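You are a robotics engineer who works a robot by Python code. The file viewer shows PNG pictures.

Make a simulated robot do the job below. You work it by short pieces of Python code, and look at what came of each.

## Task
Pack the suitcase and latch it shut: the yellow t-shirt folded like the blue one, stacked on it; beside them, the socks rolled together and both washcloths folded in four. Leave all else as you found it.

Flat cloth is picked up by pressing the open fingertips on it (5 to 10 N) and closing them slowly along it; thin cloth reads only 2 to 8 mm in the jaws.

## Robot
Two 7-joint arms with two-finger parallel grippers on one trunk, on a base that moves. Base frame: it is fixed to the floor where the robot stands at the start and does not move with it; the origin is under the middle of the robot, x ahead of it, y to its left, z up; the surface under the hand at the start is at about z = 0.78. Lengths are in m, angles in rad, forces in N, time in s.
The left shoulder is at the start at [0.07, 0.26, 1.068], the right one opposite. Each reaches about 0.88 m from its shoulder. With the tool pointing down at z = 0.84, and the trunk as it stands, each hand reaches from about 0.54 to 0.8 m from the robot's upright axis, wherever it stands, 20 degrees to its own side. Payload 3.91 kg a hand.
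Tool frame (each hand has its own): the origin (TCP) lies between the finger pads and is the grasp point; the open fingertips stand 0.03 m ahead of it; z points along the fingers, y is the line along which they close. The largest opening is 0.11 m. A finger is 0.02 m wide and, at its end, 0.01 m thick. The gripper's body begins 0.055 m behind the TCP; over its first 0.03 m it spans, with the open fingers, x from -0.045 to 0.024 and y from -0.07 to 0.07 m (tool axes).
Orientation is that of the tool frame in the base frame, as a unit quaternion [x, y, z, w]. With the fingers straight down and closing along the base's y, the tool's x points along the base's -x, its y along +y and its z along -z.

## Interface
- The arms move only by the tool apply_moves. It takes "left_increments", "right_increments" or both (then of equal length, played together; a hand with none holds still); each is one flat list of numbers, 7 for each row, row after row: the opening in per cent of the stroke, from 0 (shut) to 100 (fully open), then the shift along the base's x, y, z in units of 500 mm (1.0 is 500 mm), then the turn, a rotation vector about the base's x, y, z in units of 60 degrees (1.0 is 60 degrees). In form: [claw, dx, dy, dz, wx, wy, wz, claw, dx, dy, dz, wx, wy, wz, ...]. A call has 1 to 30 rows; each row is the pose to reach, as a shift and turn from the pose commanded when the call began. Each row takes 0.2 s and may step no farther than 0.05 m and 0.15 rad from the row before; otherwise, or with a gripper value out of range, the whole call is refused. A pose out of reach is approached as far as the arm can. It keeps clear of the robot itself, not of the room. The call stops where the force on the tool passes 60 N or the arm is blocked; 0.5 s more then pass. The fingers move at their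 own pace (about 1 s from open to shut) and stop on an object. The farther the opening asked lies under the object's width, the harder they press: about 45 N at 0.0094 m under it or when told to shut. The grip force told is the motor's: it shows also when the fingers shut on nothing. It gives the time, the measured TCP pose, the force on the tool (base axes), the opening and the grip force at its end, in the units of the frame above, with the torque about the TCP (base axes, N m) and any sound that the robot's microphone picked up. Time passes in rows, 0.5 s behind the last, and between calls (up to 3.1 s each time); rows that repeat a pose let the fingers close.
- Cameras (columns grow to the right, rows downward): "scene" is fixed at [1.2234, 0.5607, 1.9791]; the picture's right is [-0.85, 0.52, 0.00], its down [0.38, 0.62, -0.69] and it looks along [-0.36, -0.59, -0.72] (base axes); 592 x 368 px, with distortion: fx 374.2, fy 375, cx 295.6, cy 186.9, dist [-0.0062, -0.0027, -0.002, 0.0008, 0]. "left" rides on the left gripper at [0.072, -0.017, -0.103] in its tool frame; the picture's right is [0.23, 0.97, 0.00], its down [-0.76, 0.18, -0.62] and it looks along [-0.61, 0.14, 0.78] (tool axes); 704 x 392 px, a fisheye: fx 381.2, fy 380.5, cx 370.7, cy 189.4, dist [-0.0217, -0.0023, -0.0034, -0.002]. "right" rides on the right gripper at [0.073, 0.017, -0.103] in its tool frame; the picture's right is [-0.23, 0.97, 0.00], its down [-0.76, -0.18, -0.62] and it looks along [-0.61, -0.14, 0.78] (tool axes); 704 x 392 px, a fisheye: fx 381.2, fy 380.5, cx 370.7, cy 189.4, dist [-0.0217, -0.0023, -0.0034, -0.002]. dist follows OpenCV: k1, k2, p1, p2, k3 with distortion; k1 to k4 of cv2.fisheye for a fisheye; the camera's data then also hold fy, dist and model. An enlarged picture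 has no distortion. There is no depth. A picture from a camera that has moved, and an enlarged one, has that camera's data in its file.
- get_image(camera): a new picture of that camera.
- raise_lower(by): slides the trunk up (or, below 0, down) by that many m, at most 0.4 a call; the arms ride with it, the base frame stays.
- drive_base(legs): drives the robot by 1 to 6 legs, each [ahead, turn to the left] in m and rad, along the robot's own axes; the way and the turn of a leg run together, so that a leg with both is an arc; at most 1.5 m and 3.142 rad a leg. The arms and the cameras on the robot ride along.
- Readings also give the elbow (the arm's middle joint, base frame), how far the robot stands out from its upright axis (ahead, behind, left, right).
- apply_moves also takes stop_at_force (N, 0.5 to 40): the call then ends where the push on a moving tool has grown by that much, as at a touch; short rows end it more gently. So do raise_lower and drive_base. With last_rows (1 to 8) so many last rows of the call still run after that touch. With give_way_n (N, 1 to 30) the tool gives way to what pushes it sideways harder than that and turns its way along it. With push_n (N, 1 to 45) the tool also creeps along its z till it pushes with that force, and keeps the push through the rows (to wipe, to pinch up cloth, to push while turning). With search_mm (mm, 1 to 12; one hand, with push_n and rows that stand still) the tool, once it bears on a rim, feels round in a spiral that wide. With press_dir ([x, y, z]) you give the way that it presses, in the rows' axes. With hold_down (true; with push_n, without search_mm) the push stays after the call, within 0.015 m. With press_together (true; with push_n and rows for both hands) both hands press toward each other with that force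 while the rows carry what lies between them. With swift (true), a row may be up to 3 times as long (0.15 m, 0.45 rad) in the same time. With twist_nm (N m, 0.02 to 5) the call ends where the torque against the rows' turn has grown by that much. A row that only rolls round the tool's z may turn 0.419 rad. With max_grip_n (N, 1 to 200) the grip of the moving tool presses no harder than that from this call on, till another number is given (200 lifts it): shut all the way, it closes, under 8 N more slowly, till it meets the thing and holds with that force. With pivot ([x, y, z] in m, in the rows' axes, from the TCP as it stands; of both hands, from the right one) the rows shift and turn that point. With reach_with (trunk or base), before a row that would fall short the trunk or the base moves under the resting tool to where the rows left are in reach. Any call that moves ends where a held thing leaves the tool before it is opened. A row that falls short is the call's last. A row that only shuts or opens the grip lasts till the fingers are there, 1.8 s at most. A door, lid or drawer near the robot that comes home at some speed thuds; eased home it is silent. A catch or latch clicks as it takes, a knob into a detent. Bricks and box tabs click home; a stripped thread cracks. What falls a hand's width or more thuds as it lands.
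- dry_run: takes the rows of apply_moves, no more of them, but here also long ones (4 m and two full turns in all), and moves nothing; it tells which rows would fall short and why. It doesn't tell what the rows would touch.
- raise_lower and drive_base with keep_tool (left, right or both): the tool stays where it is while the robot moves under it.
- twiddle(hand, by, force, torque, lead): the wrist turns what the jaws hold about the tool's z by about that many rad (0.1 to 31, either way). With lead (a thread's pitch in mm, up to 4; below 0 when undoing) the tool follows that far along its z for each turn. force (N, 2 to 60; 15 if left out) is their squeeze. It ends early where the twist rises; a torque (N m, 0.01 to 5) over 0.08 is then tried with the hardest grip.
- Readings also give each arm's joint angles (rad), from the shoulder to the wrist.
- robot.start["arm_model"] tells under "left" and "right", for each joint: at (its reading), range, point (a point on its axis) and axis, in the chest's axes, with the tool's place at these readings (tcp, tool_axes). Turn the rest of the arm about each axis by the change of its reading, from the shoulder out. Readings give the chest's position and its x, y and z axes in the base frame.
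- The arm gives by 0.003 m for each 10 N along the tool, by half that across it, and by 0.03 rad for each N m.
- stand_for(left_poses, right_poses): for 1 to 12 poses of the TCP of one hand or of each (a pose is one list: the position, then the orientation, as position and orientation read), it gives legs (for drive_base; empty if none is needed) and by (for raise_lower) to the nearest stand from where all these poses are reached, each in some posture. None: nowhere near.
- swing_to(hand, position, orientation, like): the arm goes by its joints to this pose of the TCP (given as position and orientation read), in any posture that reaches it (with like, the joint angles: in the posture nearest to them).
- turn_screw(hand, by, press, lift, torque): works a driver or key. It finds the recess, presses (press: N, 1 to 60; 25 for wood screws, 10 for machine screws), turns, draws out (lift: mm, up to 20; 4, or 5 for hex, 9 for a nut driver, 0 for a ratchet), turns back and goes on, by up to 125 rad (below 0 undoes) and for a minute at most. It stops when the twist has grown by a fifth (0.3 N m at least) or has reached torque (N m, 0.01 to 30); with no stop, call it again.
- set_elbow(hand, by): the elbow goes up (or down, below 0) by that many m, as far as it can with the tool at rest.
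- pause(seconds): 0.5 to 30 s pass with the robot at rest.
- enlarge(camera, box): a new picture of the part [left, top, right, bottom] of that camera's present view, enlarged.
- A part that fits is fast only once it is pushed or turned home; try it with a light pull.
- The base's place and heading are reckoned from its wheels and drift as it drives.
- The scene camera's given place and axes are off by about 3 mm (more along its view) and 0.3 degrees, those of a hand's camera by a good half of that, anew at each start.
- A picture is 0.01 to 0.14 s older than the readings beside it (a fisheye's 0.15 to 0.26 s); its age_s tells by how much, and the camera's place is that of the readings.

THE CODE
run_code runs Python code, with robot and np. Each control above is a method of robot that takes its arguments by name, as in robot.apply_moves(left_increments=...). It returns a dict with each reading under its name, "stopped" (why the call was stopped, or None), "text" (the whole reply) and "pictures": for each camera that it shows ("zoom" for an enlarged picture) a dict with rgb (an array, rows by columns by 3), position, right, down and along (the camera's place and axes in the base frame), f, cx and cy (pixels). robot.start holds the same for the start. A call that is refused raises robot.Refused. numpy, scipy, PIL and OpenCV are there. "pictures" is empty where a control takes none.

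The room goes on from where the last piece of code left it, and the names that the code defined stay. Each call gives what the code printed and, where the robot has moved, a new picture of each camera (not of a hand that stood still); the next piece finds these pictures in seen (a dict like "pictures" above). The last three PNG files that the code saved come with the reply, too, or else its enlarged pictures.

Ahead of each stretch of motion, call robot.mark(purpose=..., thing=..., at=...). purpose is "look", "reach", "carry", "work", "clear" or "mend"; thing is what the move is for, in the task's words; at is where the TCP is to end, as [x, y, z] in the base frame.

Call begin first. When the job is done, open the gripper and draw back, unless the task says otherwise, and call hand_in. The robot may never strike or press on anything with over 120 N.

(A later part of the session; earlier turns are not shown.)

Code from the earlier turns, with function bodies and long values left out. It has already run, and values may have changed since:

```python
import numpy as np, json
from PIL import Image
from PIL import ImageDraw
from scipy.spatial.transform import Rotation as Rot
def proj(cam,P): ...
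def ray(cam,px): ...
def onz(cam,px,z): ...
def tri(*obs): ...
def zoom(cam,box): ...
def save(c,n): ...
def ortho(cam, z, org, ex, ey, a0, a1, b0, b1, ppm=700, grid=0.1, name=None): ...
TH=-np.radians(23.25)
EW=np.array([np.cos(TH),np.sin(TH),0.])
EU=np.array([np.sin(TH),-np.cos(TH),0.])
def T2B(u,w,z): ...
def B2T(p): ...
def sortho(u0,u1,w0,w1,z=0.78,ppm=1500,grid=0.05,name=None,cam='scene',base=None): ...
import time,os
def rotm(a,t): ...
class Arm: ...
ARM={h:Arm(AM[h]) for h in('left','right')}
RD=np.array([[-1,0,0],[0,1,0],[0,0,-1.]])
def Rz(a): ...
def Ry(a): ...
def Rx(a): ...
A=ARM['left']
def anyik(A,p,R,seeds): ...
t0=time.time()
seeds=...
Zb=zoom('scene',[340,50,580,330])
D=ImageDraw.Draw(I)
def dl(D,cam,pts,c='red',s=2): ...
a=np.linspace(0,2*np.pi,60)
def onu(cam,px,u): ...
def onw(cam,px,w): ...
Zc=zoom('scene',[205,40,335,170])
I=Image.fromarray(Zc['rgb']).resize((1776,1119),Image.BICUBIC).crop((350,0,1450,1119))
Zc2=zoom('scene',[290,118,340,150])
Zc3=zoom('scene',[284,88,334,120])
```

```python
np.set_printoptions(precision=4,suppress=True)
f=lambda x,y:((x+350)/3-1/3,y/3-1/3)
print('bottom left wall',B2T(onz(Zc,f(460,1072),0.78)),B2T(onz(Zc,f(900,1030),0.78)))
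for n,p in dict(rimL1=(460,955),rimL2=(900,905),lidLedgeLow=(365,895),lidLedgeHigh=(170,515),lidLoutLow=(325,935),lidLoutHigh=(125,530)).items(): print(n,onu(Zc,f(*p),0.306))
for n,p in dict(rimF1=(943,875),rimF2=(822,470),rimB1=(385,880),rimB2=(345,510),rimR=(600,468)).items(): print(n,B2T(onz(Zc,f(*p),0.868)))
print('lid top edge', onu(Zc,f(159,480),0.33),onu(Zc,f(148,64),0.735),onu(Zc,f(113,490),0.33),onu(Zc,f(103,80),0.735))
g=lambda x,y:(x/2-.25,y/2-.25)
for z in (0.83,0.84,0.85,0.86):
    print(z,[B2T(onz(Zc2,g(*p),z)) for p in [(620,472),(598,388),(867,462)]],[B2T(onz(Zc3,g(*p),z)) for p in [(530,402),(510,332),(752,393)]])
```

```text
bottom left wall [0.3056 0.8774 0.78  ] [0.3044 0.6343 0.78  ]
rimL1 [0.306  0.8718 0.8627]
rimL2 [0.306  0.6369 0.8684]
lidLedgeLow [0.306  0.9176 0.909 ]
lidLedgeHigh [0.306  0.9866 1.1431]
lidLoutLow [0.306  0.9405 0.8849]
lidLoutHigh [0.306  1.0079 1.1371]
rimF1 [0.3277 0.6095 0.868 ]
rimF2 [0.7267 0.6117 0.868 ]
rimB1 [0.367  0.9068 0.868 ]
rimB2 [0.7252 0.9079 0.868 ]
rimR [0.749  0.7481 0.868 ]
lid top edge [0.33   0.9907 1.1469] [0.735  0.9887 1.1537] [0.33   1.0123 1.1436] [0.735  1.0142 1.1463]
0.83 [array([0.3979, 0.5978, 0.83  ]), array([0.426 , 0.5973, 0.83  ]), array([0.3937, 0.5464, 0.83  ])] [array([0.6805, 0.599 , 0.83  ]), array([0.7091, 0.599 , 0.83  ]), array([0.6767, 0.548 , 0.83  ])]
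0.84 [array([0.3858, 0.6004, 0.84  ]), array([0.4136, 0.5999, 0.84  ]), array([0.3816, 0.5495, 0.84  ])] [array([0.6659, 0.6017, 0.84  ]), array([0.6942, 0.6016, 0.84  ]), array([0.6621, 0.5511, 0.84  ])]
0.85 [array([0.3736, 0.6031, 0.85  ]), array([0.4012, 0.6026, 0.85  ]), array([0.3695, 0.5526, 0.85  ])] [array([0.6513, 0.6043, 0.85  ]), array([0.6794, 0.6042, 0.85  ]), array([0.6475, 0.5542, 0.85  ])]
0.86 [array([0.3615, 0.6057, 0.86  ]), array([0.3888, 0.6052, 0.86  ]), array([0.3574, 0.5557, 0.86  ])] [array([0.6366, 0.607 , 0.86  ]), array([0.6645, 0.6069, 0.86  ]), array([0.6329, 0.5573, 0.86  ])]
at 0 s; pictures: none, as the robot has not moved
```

```python
from scipy.spatial.transform import Slerp
from scipy.interpolate import PchipInterpolator
ST=dict(robot.start); 
def upd(r):
    for k,v in r.items():
        if k not in('pictures',): ST[k]=v
    return r
# drift correction: true(scene) = Rz(a)*told + t
CAL=dict(a=0.0,t=np.zeros(3))
def told2true(p,R=None):
    M=Rz(CAL['a']); return (M@np.asarray(p)+CAL['t']) if R is None else (M@np.asarray(p)+CAL['t'],M@R)
def true2told(p,R=None):
    M=Rz(-CAL['a']); return M@(np.asarray(p)-CAL['t']) if R is None else (M@(np.asarray(p)-CAL['t']),M@R)
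def fixcam(c):
    c=dict(c); M=Rz(CAL['a']); c['position']=told2true(c['position'])
    for k in('right','down','along'): c[k]=M@np.asarray(c[k])
    return c
D2R=np.pi/180
def ori(yaw=0,pitch=0,roll=0):
    # yaw (deg, ccw from above; 0: camera toward the table front, closing along u); pitch: fingers lean to +w; roll: fingers lean to +u
    return rotm(EU,pitch*D2R)@rotm(EW,-roll*D2R)@Rz(TH+yaw*D2R)@RD
def P(u,w,z,R,o=None):  # fingertip point in table axes -> (TCP true, R, opening m)
    return (T2B(u,w,z)-0.03*R[:,2],R,o)
def cur(h):
    p,R=told2true(ST[h+'_position'],Rot.from_quat(ST[h+'_orientation']).as_matrix()); return p,R
def tip(h):
    p,R=cur(h); return B2T(p+0.03*R[:,2])
OPEN={'left':0.11,'right':0.11}
def show(r=None):
    if r is not None and r.get('stopped'): print('STOPPED',r['stopped'])
    for h in('left','right'):
        print(h,'tip',tip(h),'zdir',B2T(cur(h)[1][:,2]).round(2),'F',B2T(ST[h+'_contact_force']).round(1),'w',ST[h+'_width'],'gf',ST[h+'_finger_force'],'q',np.round(ST[h+'_joint angles'],2))
    x=ST['robot x, y, heading']; print('t',ST['time_s'],'base',B2T(told2true([x[0],x[1],0]))[:2],'head',round((x[2]+CAL['a']-TH)/D2R,1),'chest z',ST['chest position'][2])
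def inc(p0,R0,p,R,o):
    return [float(np.clip(o/0.11*100,0,100))]+list((p-p0)/0.5)+list(Rot.from_matrix(R@R0.T).as_rotvec()/(np.pi/3))
def vdry(stand,dz,paths):
    # test paths (true frame) as if the robot stood at stand=(u,w,heading deg) with the chest at 1.068+dz
    x=ST['robot x, y, heading']; cz=ST['chest position'][2]
    M=Rz(x[2]-(TH+stand[2]*D2R)); o=T2B(stand[0],stand[1],1.068+dz); o2=np.array([x[0],x[1],cz]); kw={}
    for h,pl in paths.items():
        p0=np.array(ST[h+'_position']); R0=Rot.from_quat(ST[h+'_orientation']).as_matrix(); rows=[]
        for p,R,_ in pl: rows+=inc(p0,R0,M@(p-o)+o2,M@R,0.05)
        kw[h+'_increments']=[float(v) for v in rows]
    return robot.dry_run(**kw)
def flip_paths(pf):
    L=[];Rr=[]
    for (wl,zl,wr,zr,pt) in [(0.63,0.85,0.712,0.85,0),(0.63,0.78,0.712,0.78,0),(0.68,0.95,0.72,0.88,10),(0.68,1.12,0.69,1.035,35),(0.57,1.255,0.57,1.17,pf),(0.68,1.17,0.68,1.085,pf),(0.80,1.05,0.80,0.965,pf),(0.92,0.90,0.92,0.815,40),(0.81,0.80,0.885,0.795,20)]:
        L.append(P(-0.055,wl,zl,ori(-90,pt))); Rr.append(P(0.235,wr,zr,ori(90,pt)))
    return dict(left=L,right=Rr)
for stand,dz in [((0.09,0.2,0),0.2),((0.09,0.2,0),0.3),((0.09,0.27,0),0.3)]:
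    print(stand,dz,vdry(stand,dz,flip_paths(50))['text'],'\n')
```

```text
(0.09, 0.2, 0) 0.2 left hand would fall short: row 5, 6 (row 5: joint 3, 4 at its end (1 is at the shoulder); short by 0.136 m and 0.244 rad; another posture of the arm reaches the last pose; with reach_with the robot looks for a place from which the rows are in reach)
right hand would fall short: row 5, 6 (row 5: joint 3, 4 at its end (1 is at the shoulder); short by 0.137 m and 0.209 rad; another posture of the arm reaches the last pose; with reach_with the robot looks for a place from which the rows are in reach) 

(0.09, 0.2, 0) 0.3 left hand would fall short: row 5, 6 (row 5: joint 3, 4 at its end (1 is at the shoulder); short by 0.141 m and 0.244 rad; another posture of the arm reaches the last pose; with reach_with the robot looks for a place from which the rows are in reach)
right hand would fall short: row 5, 6 (row 5: joint 3, 4 at its end (1 is at the shoulder); short by 0.116 m and 0.175 rad; another posture of the arm reaches the last pose; with reach_with the robot looks for a place from which the rows are in reach) 

(0.09, 0.27, 0) 0.3 left hand would fall short: row 4, 5, 6, 7 (row 4: joint 3, 4 at its end (1 is at the shoulder); short by 0.047 m and 0.14 rad; another posture of the arm reaches the last pose; with reach_with the robot looks for a place from which the rows are in reach)
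right hand would fall short: row 5, 6, 7 (row 5: joint 3, 4 at its end (1 is at the shoulder); short by 0.174 m and 0.279 rad; another posture of the arm reaches the last pose; with reach_with the robot looks for a place from which the rows are in reach)
at 0 s; pictures: scene
```

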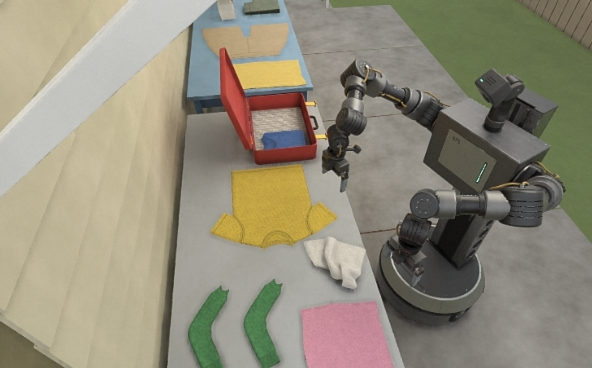

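```python
A=ARM['left']
def reachmap(yy,yaw=-90,roll=0):
    pts=(0,20,40,60)
    print('y',yy,'roll',roll,' cols x .25...85 for pitch',pts)
    for z in np.arange(0.15,-0.66,-0.05):
        line=f'{z:5.2f} '
        for pt in pts:
            R=Ry(-pt*D2R)@Rx(-roll*D2R)@Rz(yaw*D2R)@RD
            for x in np.arange(0.25,0.86,0.05):
                p=np.array([x,yy,z])-0.03*R[:,2]
                d=np.linalg.norm(p-0.19*R[:,2]-A.p[1])
                if d>0.66 or d<0.15: line+='.'; continue
                line+='#' if anyik(A,p,R,seeds[:2]) is not None else '-'
            line+='  '
        print(line)
reachmap(0.145); reachmap(0.145,roll=20)
```

```text
y 0.145 roll 0  cols x .25...85 for pitch (0, 20, 40, 60)
 0.15 ---##---.....  --######-....  --#########..  ---##########  
 0.10 ######--.....  #########-...  -###########.  ----#########  
 0.05 #######--....  ##########...  ---#########.  -----########  
-0.00 ########-....  --########-..  ----########.  ------#######  
-0.05 -#######-....  ---########..  ----#########  ..----#######  
-0.10 --#######-...  ---########..  .----########  ...---#######  
-0.15 --#######-...  ----#######..  ..---########  ..----#######  
-0.20 --#######-...  ----#######..  ..---########  .-----#######  
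-0.25 --########...  ----#######..  .----########  -----#-######  
-0.30 --########...  ---########..  ----########.  ----#########  
-0.35 -#########...  ---########..  ----########.  ---##########  
-0.40 -########....  --#########..  --##########.  ###-##-#####.  
-0.45 #########....  -#########...  ###########..  ############.  
-0.50 #########....  -#########...  ###########..  ###########..  
-0.55 ########.....  #########....  ##########...  ##########...  
-0.60 #######......  #########....  #########....  #########....  
-0.65 #######......  ########.....  ########.....  ########.....  
y 0.145 roll 20  cols x .25...85 for pitch (0, 20, 40, 60)
 0.15 #######-.....  #########-...  ###########..  ---##########  
 0.10 ########-....  ##########...  --##########.  -----########  
 0.05 ########-....  -##########..  ----########.  -----########  
-0.00 -########....  ---########..  ----########.  ...---#######  
-0.05 --#######-...  ---########..  .----########  ...---#######  
-0.10 --########...  .---#######..  ..---########  ...---#######  
-0.15 --########...  .---#######..  ..---########  ...---#######  
-0.20 ---#######...  .---#######..  ..---########  ...---#######  
-0.25 ---#######...  .---#######..  ..---########  -----########  
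-0.30 --########...  ----#######..  ----########.  -----########  
-0.35 --########...  ---########..  ----########.  ---##########  
-0.40 -########....  --#########..  ---#########.  ############.  
-0.45 #########....  -#########...  ###########..  ############.  
-0.50 #########....  ##########...  ###########..  ###########..  
-0.55 ########.....  #########....  ##########...  ##########...  
-0.60 #######......  #########....  #########....  #########....  
-0.65 #######......  ########.....  ########.....  ########.....
at 0 s; pictures: none, as the robot has not moved
```

```python
def flip_paths():
    L=[];Rr=[]
    for (wl,zl,wr,zr,pt) in [(0.63,0.85,0.712,0.85,0),(0.63,0.78,0.712,0.78,0),(0.68,0.95,0.72,0.88,0),(0.68,1.12,0.69,1.035,0),(0.57,1.255,0.57,1.17,0),(0.68,1.17,0.68,1.085,5),(0.80,1.05,0.80,0.965,15),(0.92,0.90,0.92,0.815,30),(0.81,0.80,0.885,0.795,20)]:
        L.append(P(-0.055,wl,zl,ori(-90,pt))); Rr.append(P(0.235,wr,zr,ori(90,pt)))
    return dict(left=L,right=Rr)
for stand,dz in [((0.09,0.22,0),0.2),((0.09,0.22,0),0.26),((0.09,0.26,0),0.26),((0.09,0.26,0),0.32),((0.09,0.30,0),0.32),((0.06,0.25,-10),0.28)]:
    print(stand,dz,vdry(stand,dz,flip_paths())['text'],'\n')
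```

```text
(0.09, 0.22, 0) 0.2 every row is in reach 

(0.09, 0.22, 0) 0.26 every row is in reach 

(0.09, 0.26, 0) 0.26 right hand would fall short: row 5 (row 5: joint 3, 4 at its end (1 is at the shoulder); short by 0.01 m and 0.0 rad; another posture of the arm reaches the last pose; with reach_with the robot looks for a place from which the rows are in reach) 

(0.09, 0.26, 0) 0.32 right hand would fall short: row 5 (row 5: joint 3, 4 at its end (1 is at the shoulder); short by 0.02 m and 0.0 rad; another posture of the arm reaches the last pose; with reach_with the robot looks for a place from which the rows are in reach) 

(0.09, 0.3, 0) 0.32 left hand would fall short: row 5, 6 (row 5: joint 4 at its end (1 is at the shoulder); short by 0.093 m and 0.0 rad; another posture of the arm reaches the last pose; with reach_with the robot looks for a place from which the rows are in reach)
right hand would fall short: row 5, 6 (row 5: joint 4 at its end (1 is at the shoulder); short by 0.076 m and 0.0 rad; another posture of the arm reaches the last pose; with reach_with the robot looks for a place from which the rows are in reach) 

(0.06, 0.25, -10) 0.28 left hand would fall short: row 5 (row 5: joint 3, 4 at its end (1 is at the shoulder); short by 0.034 m and 0.0 rad; another posture of the arm reaches the last pose; with reach_with the robot looks for a place from which the rows are in reach)
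at 0 s; pictures: scene
```

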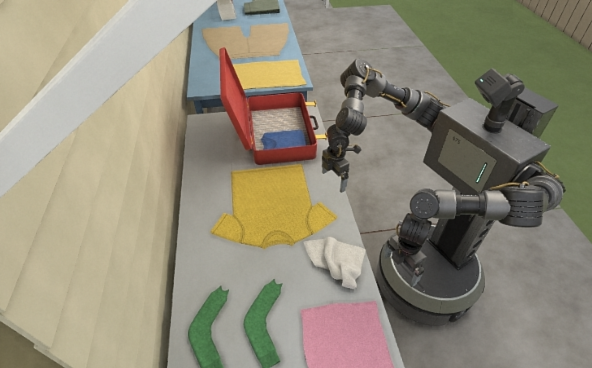

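```python
robot.mark(purpose="reach",thing="yellow t-shirt",at=[float(v) for v in T2B(-0.055,0.63,0.81)])
r=upd(robot.raise_lower(by=0.22)); show(r)
r=upd(robot.drive_base(legs=[[0,-0.716],[0.231,0],[0,0.307]])); show(r); print(r['text'])
```

```text
left tip [-0.4104  0.4823  1.1429] zdir [ 0. -0. -1.] F [0.  0.2 0.1] w 0.1099 gf 0.0 q [ 2.12  0.24 -2.16  1.35 -1.25  0.61  2.62]
right tip [0.0038 0.6105 1.1537] zdir [-0. -0. -1.] F [ 0.   0.  -0.1] w 0.1099 gf 0.1 q [ 2.18  0.44 -2.11  1.61 -1.3   0.54  2.66]
t 3.2 base [-0.0005  0.0009] head 23.4 chest z 1.2887
left tip [-0.1121  0.8294  1.1435] zdir [ 0. -0. -1.] F [ 0.2 -0.  -0.3] w 0.1099 gf 0.2 q [ 2.12  0.24 -2.16  1.35 -1.26  0.61  2.62]
right tip [0.319  0.7818 1.1543] zdir [-0. -0. -1.] F [ 0.3 -0.4 -0.2] w 0.1099 gf 0.0 q [ 2.18  0.44 -2.11  1.61 -1.3   0.54  2.66]
t 8.6 base [0.0698 0.2212] head -0.5 chest z 1.2886
time_s: 8.6
left_position: [0.8064, -0.2244, 1.1735]
left_orientation: [0.204, 0.979, 0.0, -0.001]
left_contact_force: [-0.1, -0.2, -0.3]
left_moment: [0.02, -0.02, 0.01]
left_width: 0.1099
left_finger_force: 0.2
left_joint angles: [2.117, 0.236, -2.161, 1.347, -1.257, 0.614, 2.621]
left_elbow: [0.671, -0.017, 1.468]
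right_position: [0.5924, -0.6018, 1.1843]
right_orientation: [0.204, 0.979, 0.001, -0.001]
right_contact_force: [-0.5, -0.1, -0.2]
right_moment: [0.0, -0.06, 0.01]
right_width: 0.1099
right_finger_force: 0.0
right_joint angles: [2.182, 0.44, -2.11, 1.606, -1.302, 0.538, 2.658]
right_elbow: [0.357, -0.666, 1.479]
trunk travel left (down, up): [-0.799, 0.141]
robot x, y, heading: [0.1757, -0.1515, -0.414]
stands out: [0.66, 0.28, 0.4, 0.48]
chest position: [0.1772, -0.1549, 1.2886]
chest axes: [[0.9171, -0.3987, -0.0005], [0.3987, 0.9171, 0.0004], [0.0003, -0.0006, 1.0]]
at 9 s; pictures: scene, right, left
```

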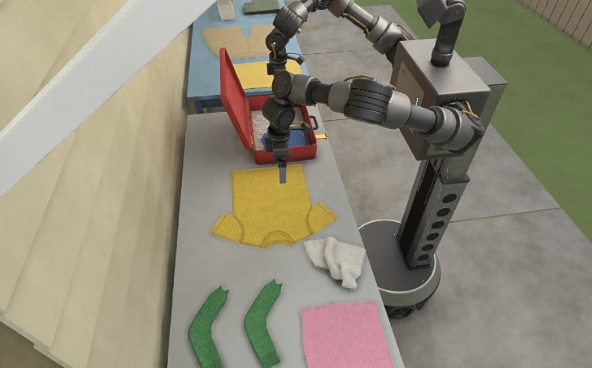

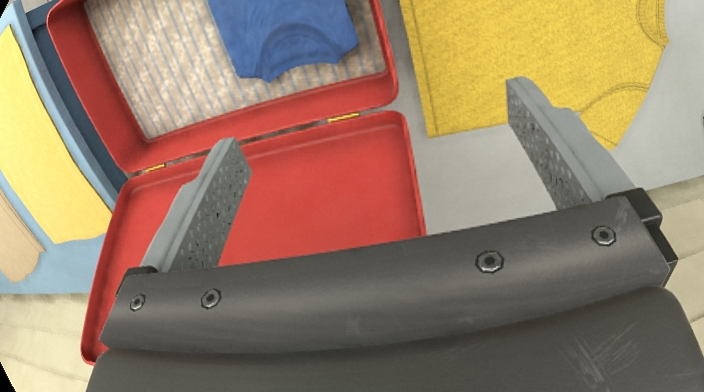

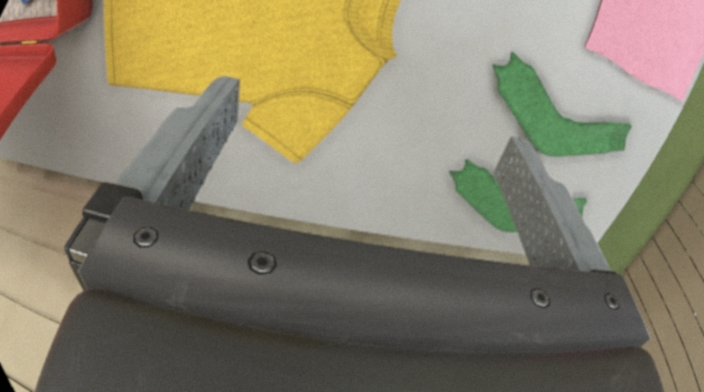

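```python
Rc=seen['right']; Lc=seen['left']
Zr=zoom('right',[190,0,400,110]); save(Zr,'c.png')
ortho(Zr,0.80,[0,0],EU,EW,0.28,0.6,0.62,0.94,ppm=2500,grid=0.05,name='a.png')
I1=ortho(Rc,0.78,[0,0],EU,EW,-0.25,0.8,0.7,1.15,ppm=1100,grid=0.05); I2=ortho(Lc,0.78,[0,0],EU,EW,-0.75,0.3,0.7,1.25,ppm=1100,grid=0.05)
def vcat(ims,n):
    W=max(i.width for i in ims); H=sum(i.height for i in ims); O=Image.new('RGB',(W,H)); y=0
    for i in ims: O.paste(i,(0,y)); y+=i.height
    O.save(n)
def hcat(ims,n):
    H=max(i.height for i in ims); W=sum(i.width for i in ims); O=Image.new('RGB',(W,H)); x=0
    for i in ims: O.paste(i,(x,0)); x+=i.width
    O.save(n)
vcat([I1,I2],'b.png')
```

```text
at 9 s; pictures: c.png, a.png, b.png
```

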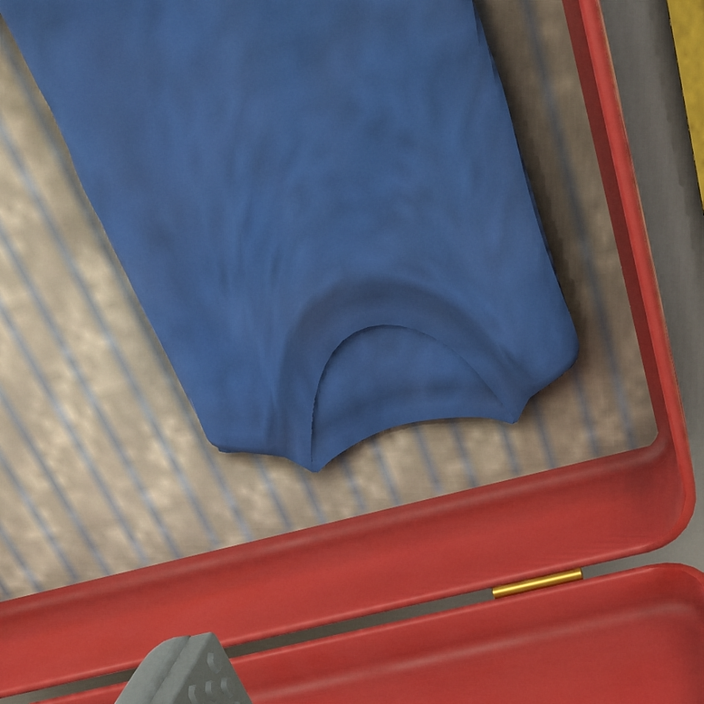

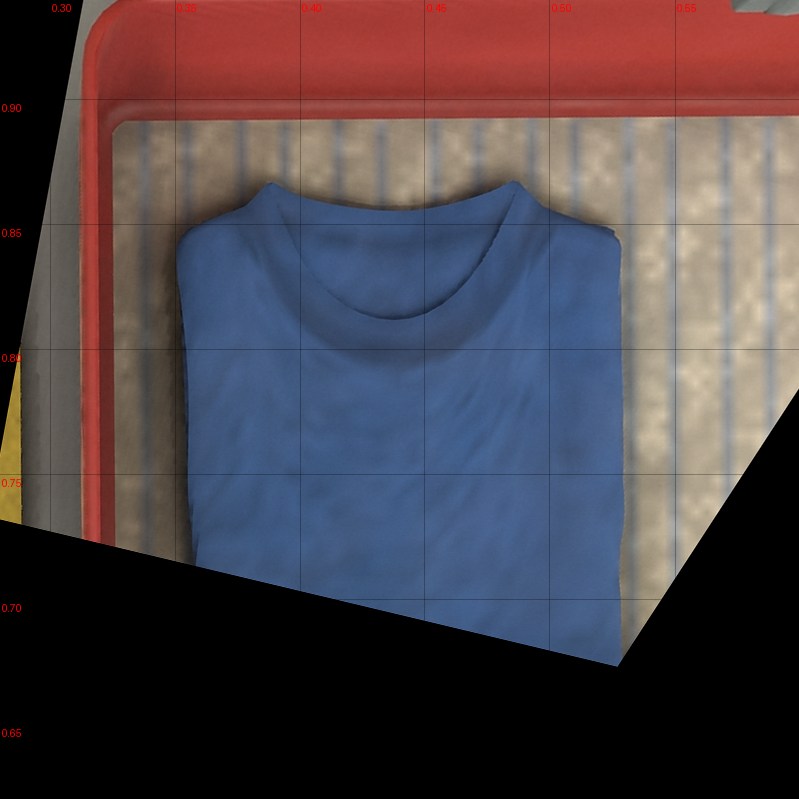

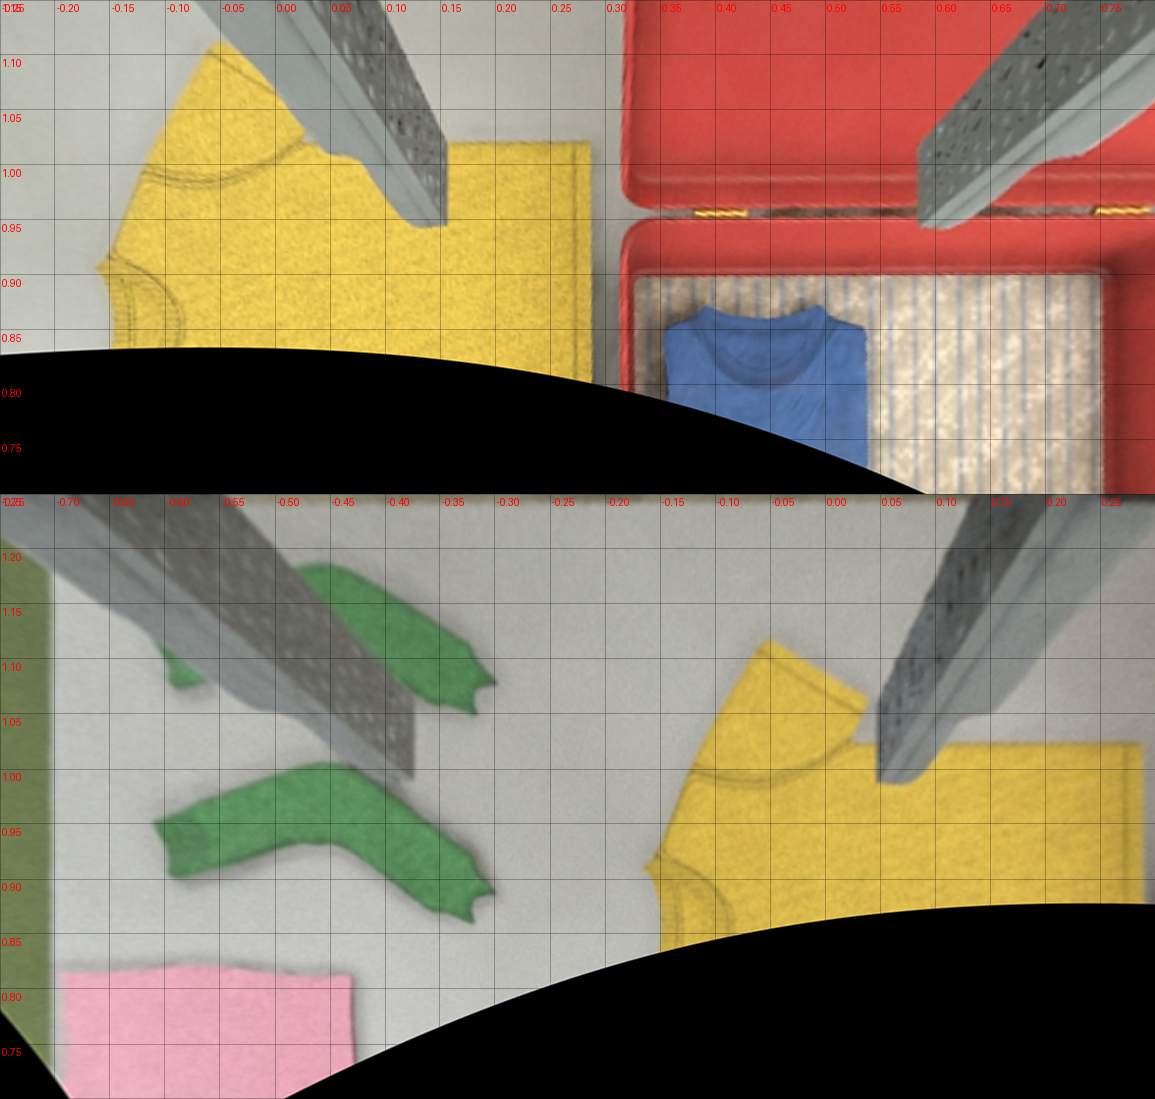

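```python
CAL['t']=-(0.005*EU+0.003*EW)
def plan(wps,v=0.2,wv=0.65,n=None,ease=True,hold=0):
    hs=list(wps); K=len(wps[hs[0]]); seq={}
    for h in hs:
        p,R=cur(h); o=OPEN[h]; s=[(p,R,o)]
        for (pp,RR,oo) in wps[h]:
            o=o if oo is None else oo; s.append((np.asarray(pp),RR,o))
        seq[h]=s
    dt=[]
    for k in range(K):
        d=1e-3
        for h in hs:
            a,b=seq[h][k],seq[h][k+1]
            d=max(d,np.linalg.norm(b[0]-a[0])/v,Rot.from_matrix(b[1]@a[1].T).magnitude()/wv,abs(b[2]-a[2])/0.1)
        dt.append(d)
    T=np.r_[0,np.cumsum(dt)]
    N=n or max(1,int(np.ceil(T[-1]/0.2))+(2 if ease else 0))
    while True:
        sp=np.ones(N)
        if ease and N>=4:
            sp[0]=sp[-1]=0.35; sp[1]=sp[-2]=0.75
        s=np.cumsum(sp)/sp.sum()*T[-1]; s[-1]=T[-1]; out={}; ok=True
        for h in hs:
            pp=PchipInterpolator(T,np.array([B2T(x[0]) for x in seq[h]]))(s); pp=np.array([T2B(*x) for x in pp])
            RR=Slerp(T,Rot.from_matrix(np.array([x[1] for x in seq[h]])))(np.clip(s,0,T[-1])).as_matrix()
            oo=np.interp(s,T,[x[2] for x in seq[h]])
            out[h]=list(zip(pp,RR,oo))+[(pp[-1],RR[-1],oo[-1])]*hold
            a=seq[h][0]
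            for b in out[h]:
                if np.linalg.norm(b[0]-a[0])>0.048 or Rot.from_matrix(b[1]@a[1].T).magnitude()>0.145: ok=False
                a=b
        if ok: return out
        N+=1
def mkrows(out,i0=0,i1=None,ref=None):
    kw={}
    for h,l in out.items():
        p0,R0=true2told(*(ref[h][:2] if ref else cur(h))); rows=[]
        for p,R,o in l[i0:i1]:
            p,R=true2told(p,R); rows+=inc(p0,R0,p,R,o)
        kw[h+'_increments']=[float(x) for x in rows]
    return kw
def dry(wps):
    out={h:[(p,R,OPEN[h] if o is None else o) for p,R,o in l] for h,l in wps.items()}
    return robot.dry_run(**mkrows(out))['text']
def go(wps,v=0.2,wv=0.65,n=None,ease=True,hold=0,check=True,quiet=False,**kw):
    out=plan(wps,v,wv,n,ease,hold); N=len(next(iter(out.values())))
    if check:
        idx=sorted(set(np.linspace(0,N-1,min(N,30)).round().astype(int)))
        t=robot.dry_run(**mkrows({h:[l[i] for i in idx] for h,l in out.items()}))['text']
        if 'every row is in reach' not in t: raise RuntimeError(t)
    nch=int(np.ceil(N/30)); cuts=np.linspace(0,N,nch+1).round().astype(int)
    for a,b in zip(cuts[:-1],cuts[1:]):
        r=upd(robot.apply_moves(**mkrows(out,a,b),**kw))
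        for h in out: OPEN[h]=out[h][b-1][2]
        if r['stopped']: break
    if not quiet: print('rows',N); show(r)
    return r
def mark(purpose,thing,wp): 
    p=wp[0] if isinstance(wp,tuple) else wp
    robot.mark(purpose=purpose,thing=thing,at=[float(x) for x in true2told(p)])
gL=P(-0.052,0.634,0.80,ori(-90),0.045); gR=P(0.238,0.714,0.80,ori(90),0.045)
mark("reach","yellow t-shirt",gL)
r=go(dict(left=[P(-0.06,0.65,0.90,ori(-80),0.05),gL],right=[P(0.235,0.72,0.90,ori(80),0.05),gR]))
```

```text
rows 16
left tip [-0.0526  0.6334  0.8   ] zdir [ 0. -0. -1.] F [0.2 0.1 0. ] w 0.0455 gf 0.2 q [ 1.48  0.2  -2.22  1.85 -0.94 -0.26  1.6 ]
right tip [0.2374 0.7131 0.7998] zdir [ 0. -0. -1.] F [0.  0.  0.2] w 0.0462 gf 0.0 q [ 1.47  0.3  -2.16  1.6  -0.95 -0.11  1.29]
t 12.2 base [0.0649 0.2181] head -0.5 chest z 1.2886
at 12 s; pictures: scene, right, left
```

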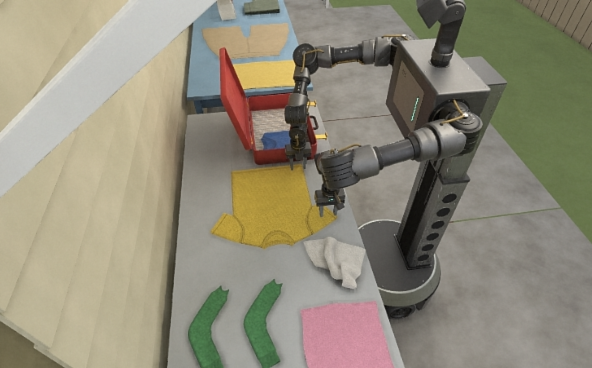

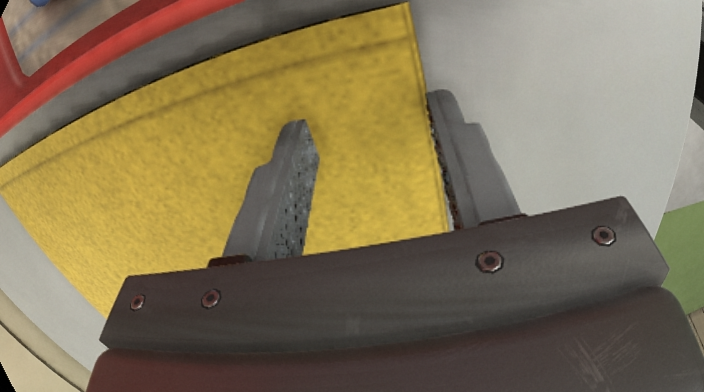

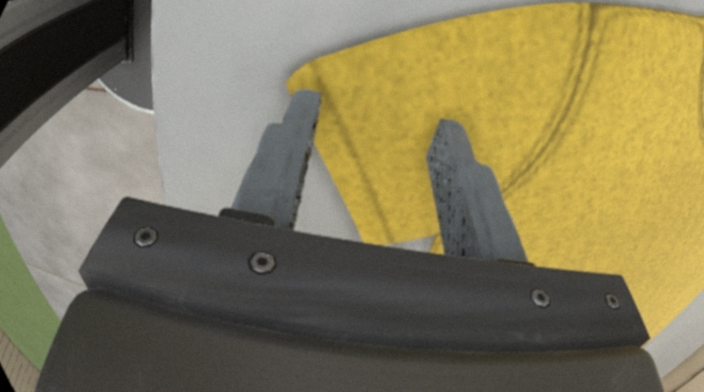

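```python
def footview(h,z=0.782,half=0.1,ppm=2500,cam=None):
    c=fixcam(cam or robot.get_image(camera=h)['pictures'][h]); t=tip(h); p,R=cur(h); w=ST[h+'_width']
    I=ortho(c,z,[0,0],EU,EW,t[0]-half,t[0]+half,t[1]-half,t[1]+half,ppm=ppm,grid=0.02); D=ImageDraw.Draw(I)
    for s in(-1,1):
        pts=[B2T(p+R@np.array([x,s*y,0.03])) for x,y in[(-.01,w/2),(.01,w/2),(.01,w/2+.01),(-.01,w/2+.01),(-.01,w/2)]]
        D.line([((q[0]-t[0]+half)*ppm,(t[1]+half-q[1])*ppm) for q in pts],fill='red',width=2)
    return I
hcat([footview('left'),footview('right')],'a.png')
```

```text
at 12 s; pictures: a.png
```

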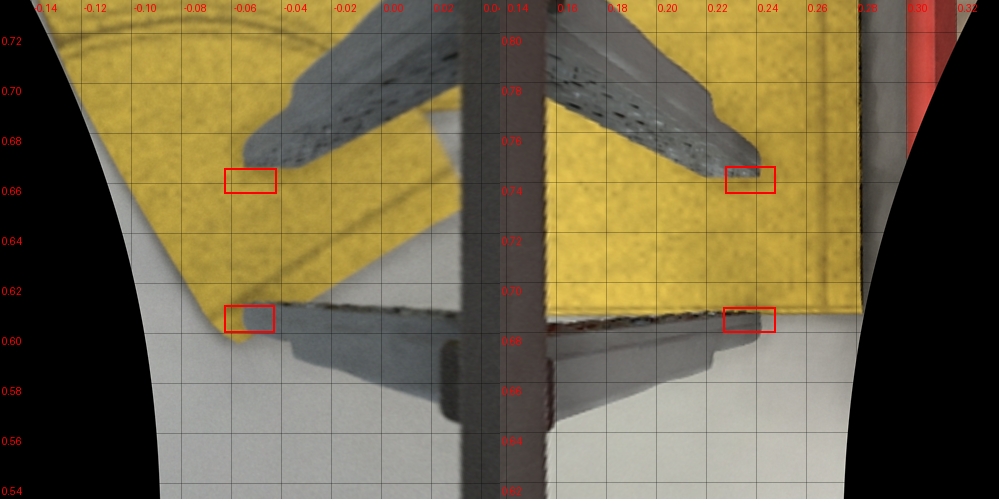

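```python
def pinch(tg,push=7,nwait=4,nclose=8,nhold=2,o_end=0.0,**kw):
    # tg: hand -> (TCP,R,opening) just over the cloth; press and close slowly in one call
    out={}
    for h,(p,R,o) in tg.items():
        p0,R0=cur(h); o=OPEN[h] if o is None else o
        l=[(p0+(p-p0)*s,R,o) for s in(0.6,1.0)]+[(p,R,o)]*nwait
        l+=[(p,R,o+(o_end-o)*(i+1)/nclose) for i in range(nclose)]+[(p,R,o_end)]*nhold
        out[h]=l; OPEN[h]=o_end
    r=upd(robot.apply_moves(**mkrows(out),push_n=push,**kw)); show(r); return r
gL=P(-0.052,0.637,0.788,ori(-90),0.045); gR=P(0.238,0.718,0.788,ori(90),0.045)
mark("reach","yellow t-shirt",gL)
r=pinch(dict(left=gL,right=gR),nwait=6); print(r['text'])
```

```text
left tip [-0.0512  0.6366  0.7823] zdir [-0.    0.01 -1.  ] F [-0.2  0.4  8.4] w 0.0033 gf 45.2 q [ 1.43  0.18 -2.22  1.79 -0.94 -0.27  1.56]
right tip [0.2378 0.7185 0.7824] zdir [-0.01  0.   -1.  ] F [-0.6  0.2  4.2] w 0.0033 gf 45.4 q [ 1.43  0.29 -2.16  1.54 -0.93 -0.12  1.24]
t 27.3 base [0.0648 0.2182] head -0.5 chest z 1.2886
time_s: 27.3
left_position: [0.6057, -0.21, 0.8123]
left_orientation: [0.835, 0.55, 0.003, 0.002]
left_contact_force: [0.4, 0.0, 8.4]
left_mean force: [-0.09, -0.11, 6.92]
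left_moment: [-0.01, -0.02, 0.01]
left_width: 0.0033
left_finger_force: 45.2
left_joint angles: [1.433, 0.185, -2.22, 1.789, -0.935, -0.274, 1.564]
left_elbow: [0.702, -0.05, 1.218]
right_position: [0.5669, -0.508, 0.8124]
right_orientation: [-0.551, 0.834, 0.0, 0.003]
right_contact_force: [0.4, 0.5, 4.2]
right_mean force: [0.47, 0.02, 6.88]
right_moment: [0.02, -0.07, -0.01]
right_width: 0.0033
right_finger_force: 45.4
right_joint angles: [1.431, 0.293, -2.164, 1.538, -0.929, -0.115, 1.241]
right_elbow: [0.437, -0.644, 1.22]
left joints allow a turn about the tool's z of: [4.712, -1.571]
right joints allow a turn about the tool's z of: [1.92, -4.363]
trunk travel left (down, up): [-0.799, 0.141]
robot x, y, heading: [0.1757, -0.1515, -0.414]
stands out: [0.56, 0.28, 0.38, 0.42]
chest position: [0.1759, -0.1538, 1.2886]
chest axes: [[0.917, -0.3988, 0.0009], [0.3988, 0.917, -0.0001], [-0.0007, 0.0004, 1.0]]
at 27 s; pictures: scene, right, left
```

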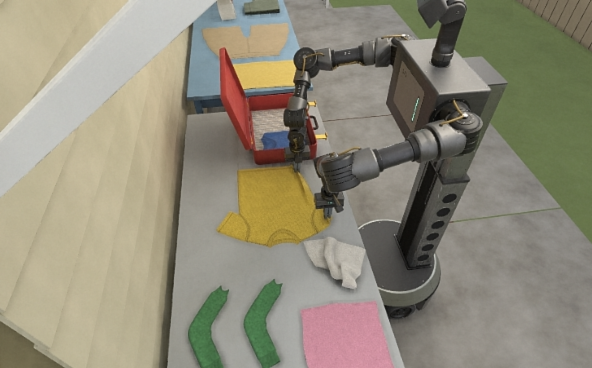

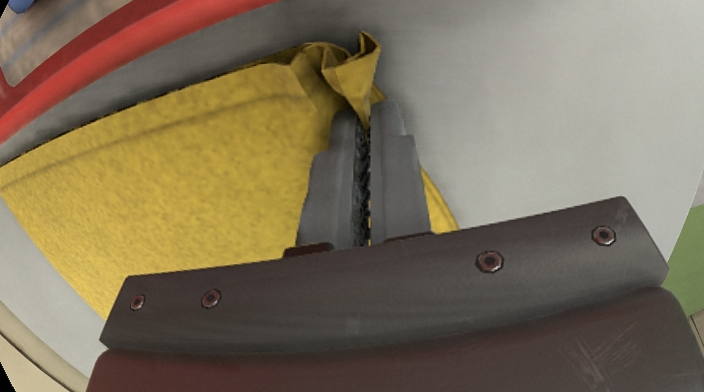

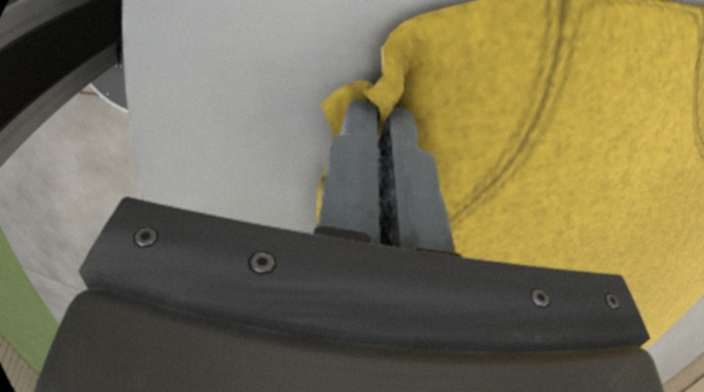

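```python
uL,uR=-0.054,0.238
seq=[(0.655,0.86,0.72,0.82),(0.68,0.98,0.70,0.90),(0.66,1.13,0.665,1.05),(0.575,1.255,0.575,1.175)]
W=dict(left=[P(uL,a,b,ori(-90)) for a,b,c,d in seq],right=[P(uR,c,d,ori(90)) for a,b,c,d in seq])
mark("work","yellow t-shirt",W['left'][-1])
r=go(W,v=0.15)
Z=zoom('scene',[200,60,400,290]); save(Z,'a.png')
```

```text
rows 20
left tip [-0.0541  0.576   1.2522] zdir [-0. -0. -1.] F [ 0.9  0.  -0.5] w 0.003 gf 44.9 q [ 2.47  0.38 -1.72  2.21 -1.18  0.78  1.93]
right tip [0.2384 0.5754 1.1722] zdir [ 0. -0. -1.] F [-0.3 -0.1 -0.2] w 0.0033 gf 44.9 q [ 2.31  0.48 -1.78  2.4  -1.17  0.55  1.96]
t 31.7 base [0.0648 0.2182] head -0.5 chest z 1.2884
at 32 s; pictures: scene, right, left, a.png
```

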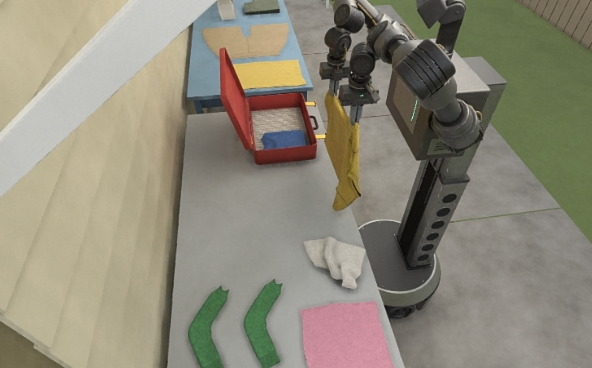

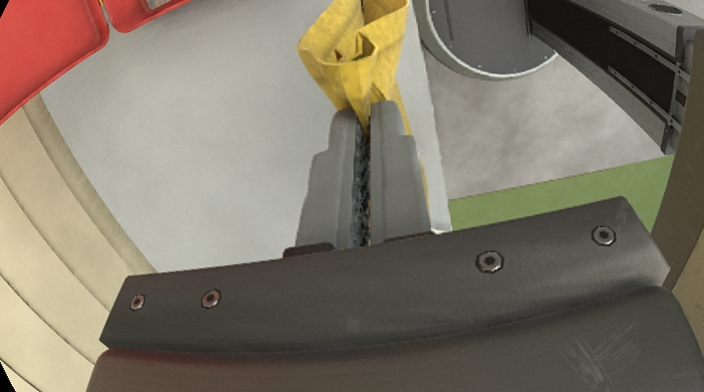

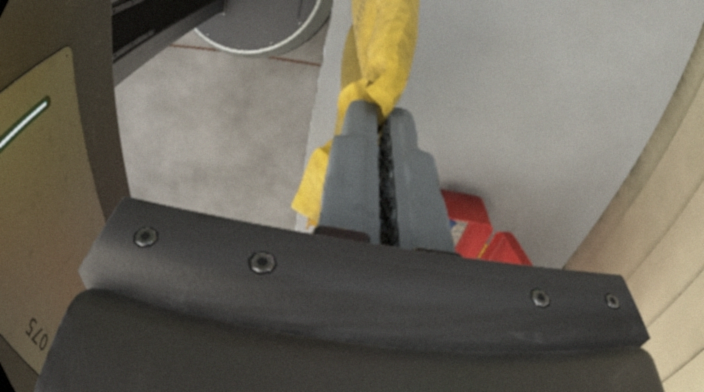

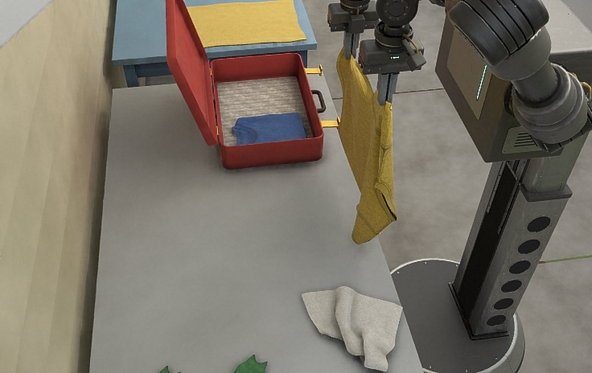

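```python
Z=zoom('scene',[305,85,375,220]); 
I=Image.fromarray(Z['rgb']).resize((1776,1119),Image.BICUBIC).crop((550,0,1250,1119))
Z2=zoom('scene',[310,160,380,220]); save(Z2,'b.png')
I.save('a.png')
ortho(fixcam(seen['left']),0.78,[0,0],EU,EW,-0.3,0.3,0.4,0.9,ppm=1000,grid=0.05,name='c.png')
```

```text
at 35 s; pictures: b.png, a.png, c.png
```

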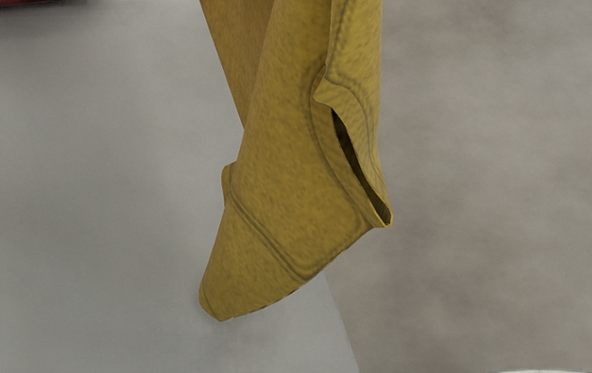

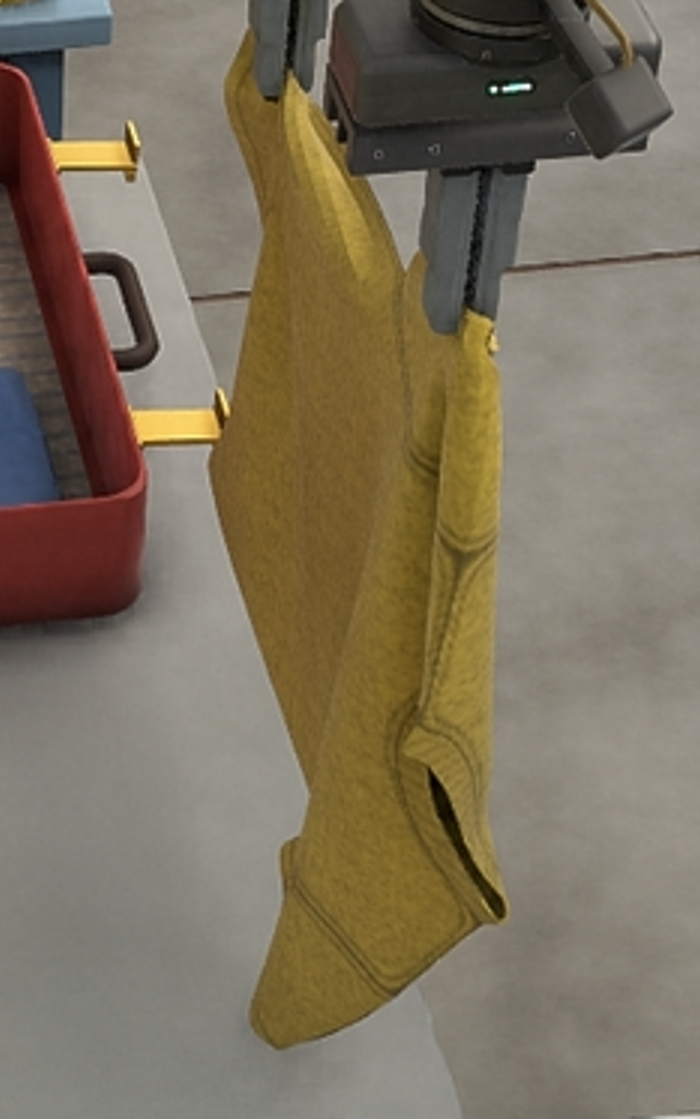

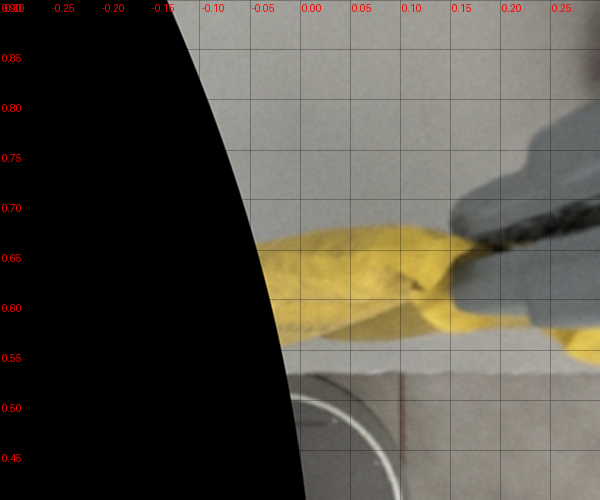

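```python
for u in(-0.07,-0.055,-0.04,-0.02): print(onu(Z2,(218,320),u))
print('collar low',onu(Z2,(388,226),-0.14),'hem corner',onu(Z,((212+550)/3,460/3),0.28))
```

```text
[-0.07    0.6186  0.835 ]
[-0.055   0.614   0.8165]
[-0.04    0.6094  0.798 ]
[-0.02    0.6033  0.7734]
collar low [-0.14    0.5452  0.9888] hem corner [0.28   0.5831 0.909 ]
at 35 s; pictures: none, as the robot has not moved
```

```python
seq=[(0.558,1.250,0),(0.58,1.228,0),(0.64,1.212,0),(0.70,1.160,4),(0.80,1.058,14),(0.90,0.955,28)]
W=dict(left=[P(uL-0.003,a,b,ori(-90,p)) for a,b,p in seq],right=[P(uR,a,b-0.08,ori(90,p)) for a,b,p in seq])
mark("work","yellow t-shirt",W['left'][-1])
r=go(W,v=0.10)
Z=sortho(-0.3,0.4,0.5,1.1,name='a.png')
```

```text
rows 26
left tip [-0.0574  0.899   0.9545] zdir [ 0.    0.47 -0.88] F [ 0.7 -0.  -0.2] w 0.003 gf 45.0 q [ 1.75  0.19 -2.17  1.46 -0.89 -0.24  1.29]
right tip [0.2378 0.8998 0.8748] zdir [-0.    0.46 -0.89] F [-0.6  1.2  0.2] w 0.0033 gf 44.6 q [ 1.57  0.28 -2.14  1.38 -0.79 -0.34  1.1 ]
t 41.1 base [0.0648 0.2182] head -0.5 chest z 1.2844
at 41 s; pictures: scene, right, left, a.png
```

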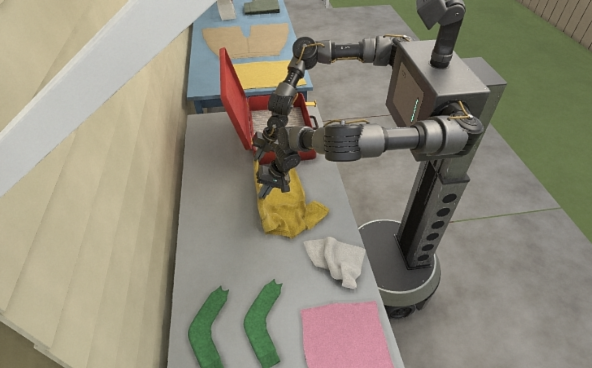

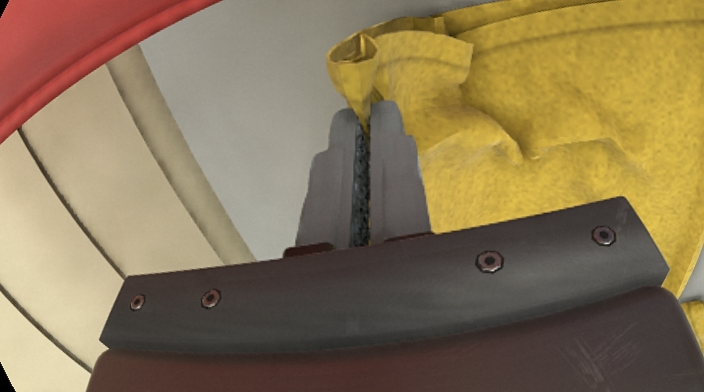

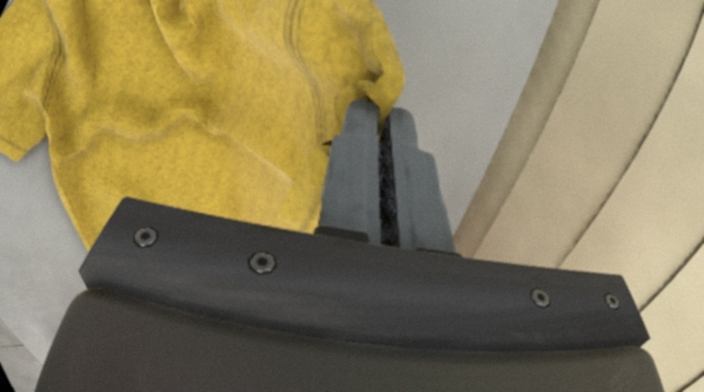

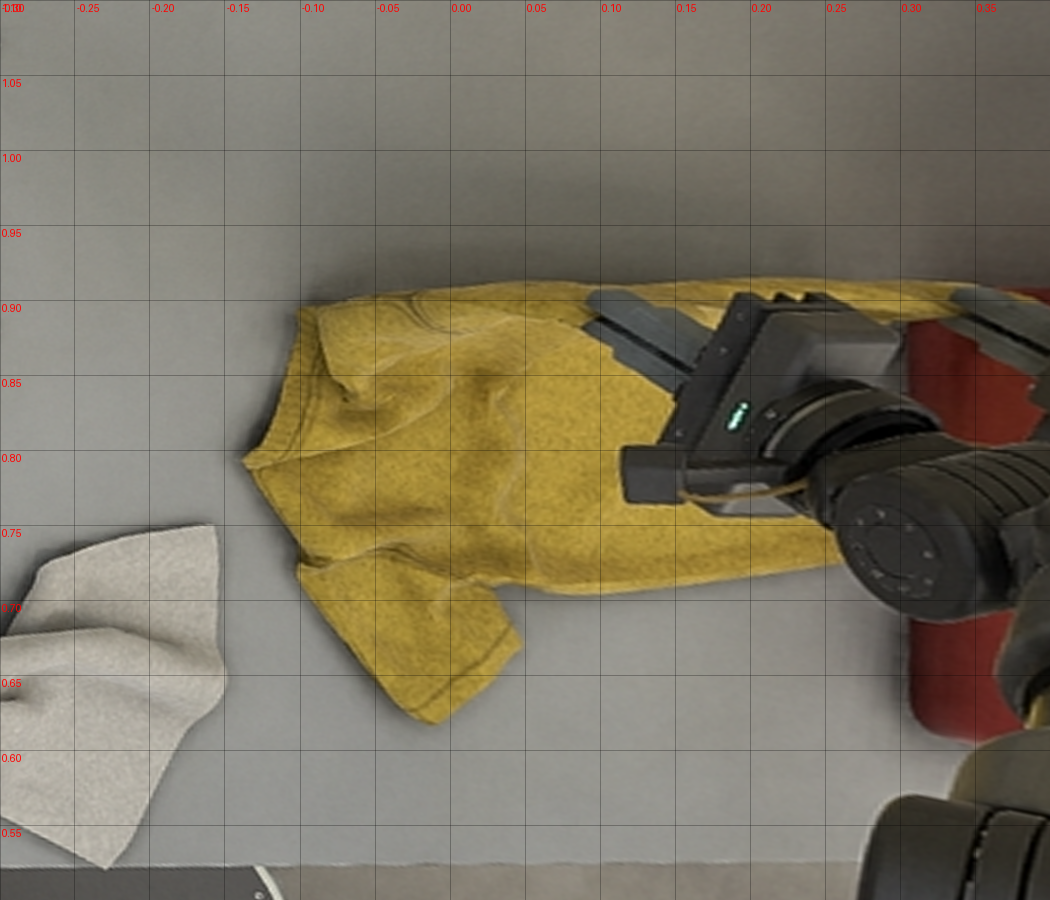

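```python
Z=zoom('scene',[245,175,335,245]); Image.fromarray(Z['rgb']).resize((1184,746),Image.BICUBIC).save('a.png')
I1=ortho(fixcam(seen['left']),0.785,[0,0],EU,EW,-0.2,0.35,0.58,1.0,ppm=1300,grid=0.05); I2=ortho(fixcam(seen['right']),0.785,[0,0],EU,EW,-0.2,0.35,0.58,1.0,ppm=1300,grid=0.05)
vcat([I1,I2],'b.png')
save(zoom('right',[300,0,640,220]),'c.png')
```

```text
at 41 s; pictures: a.png, b.png, c.png
```

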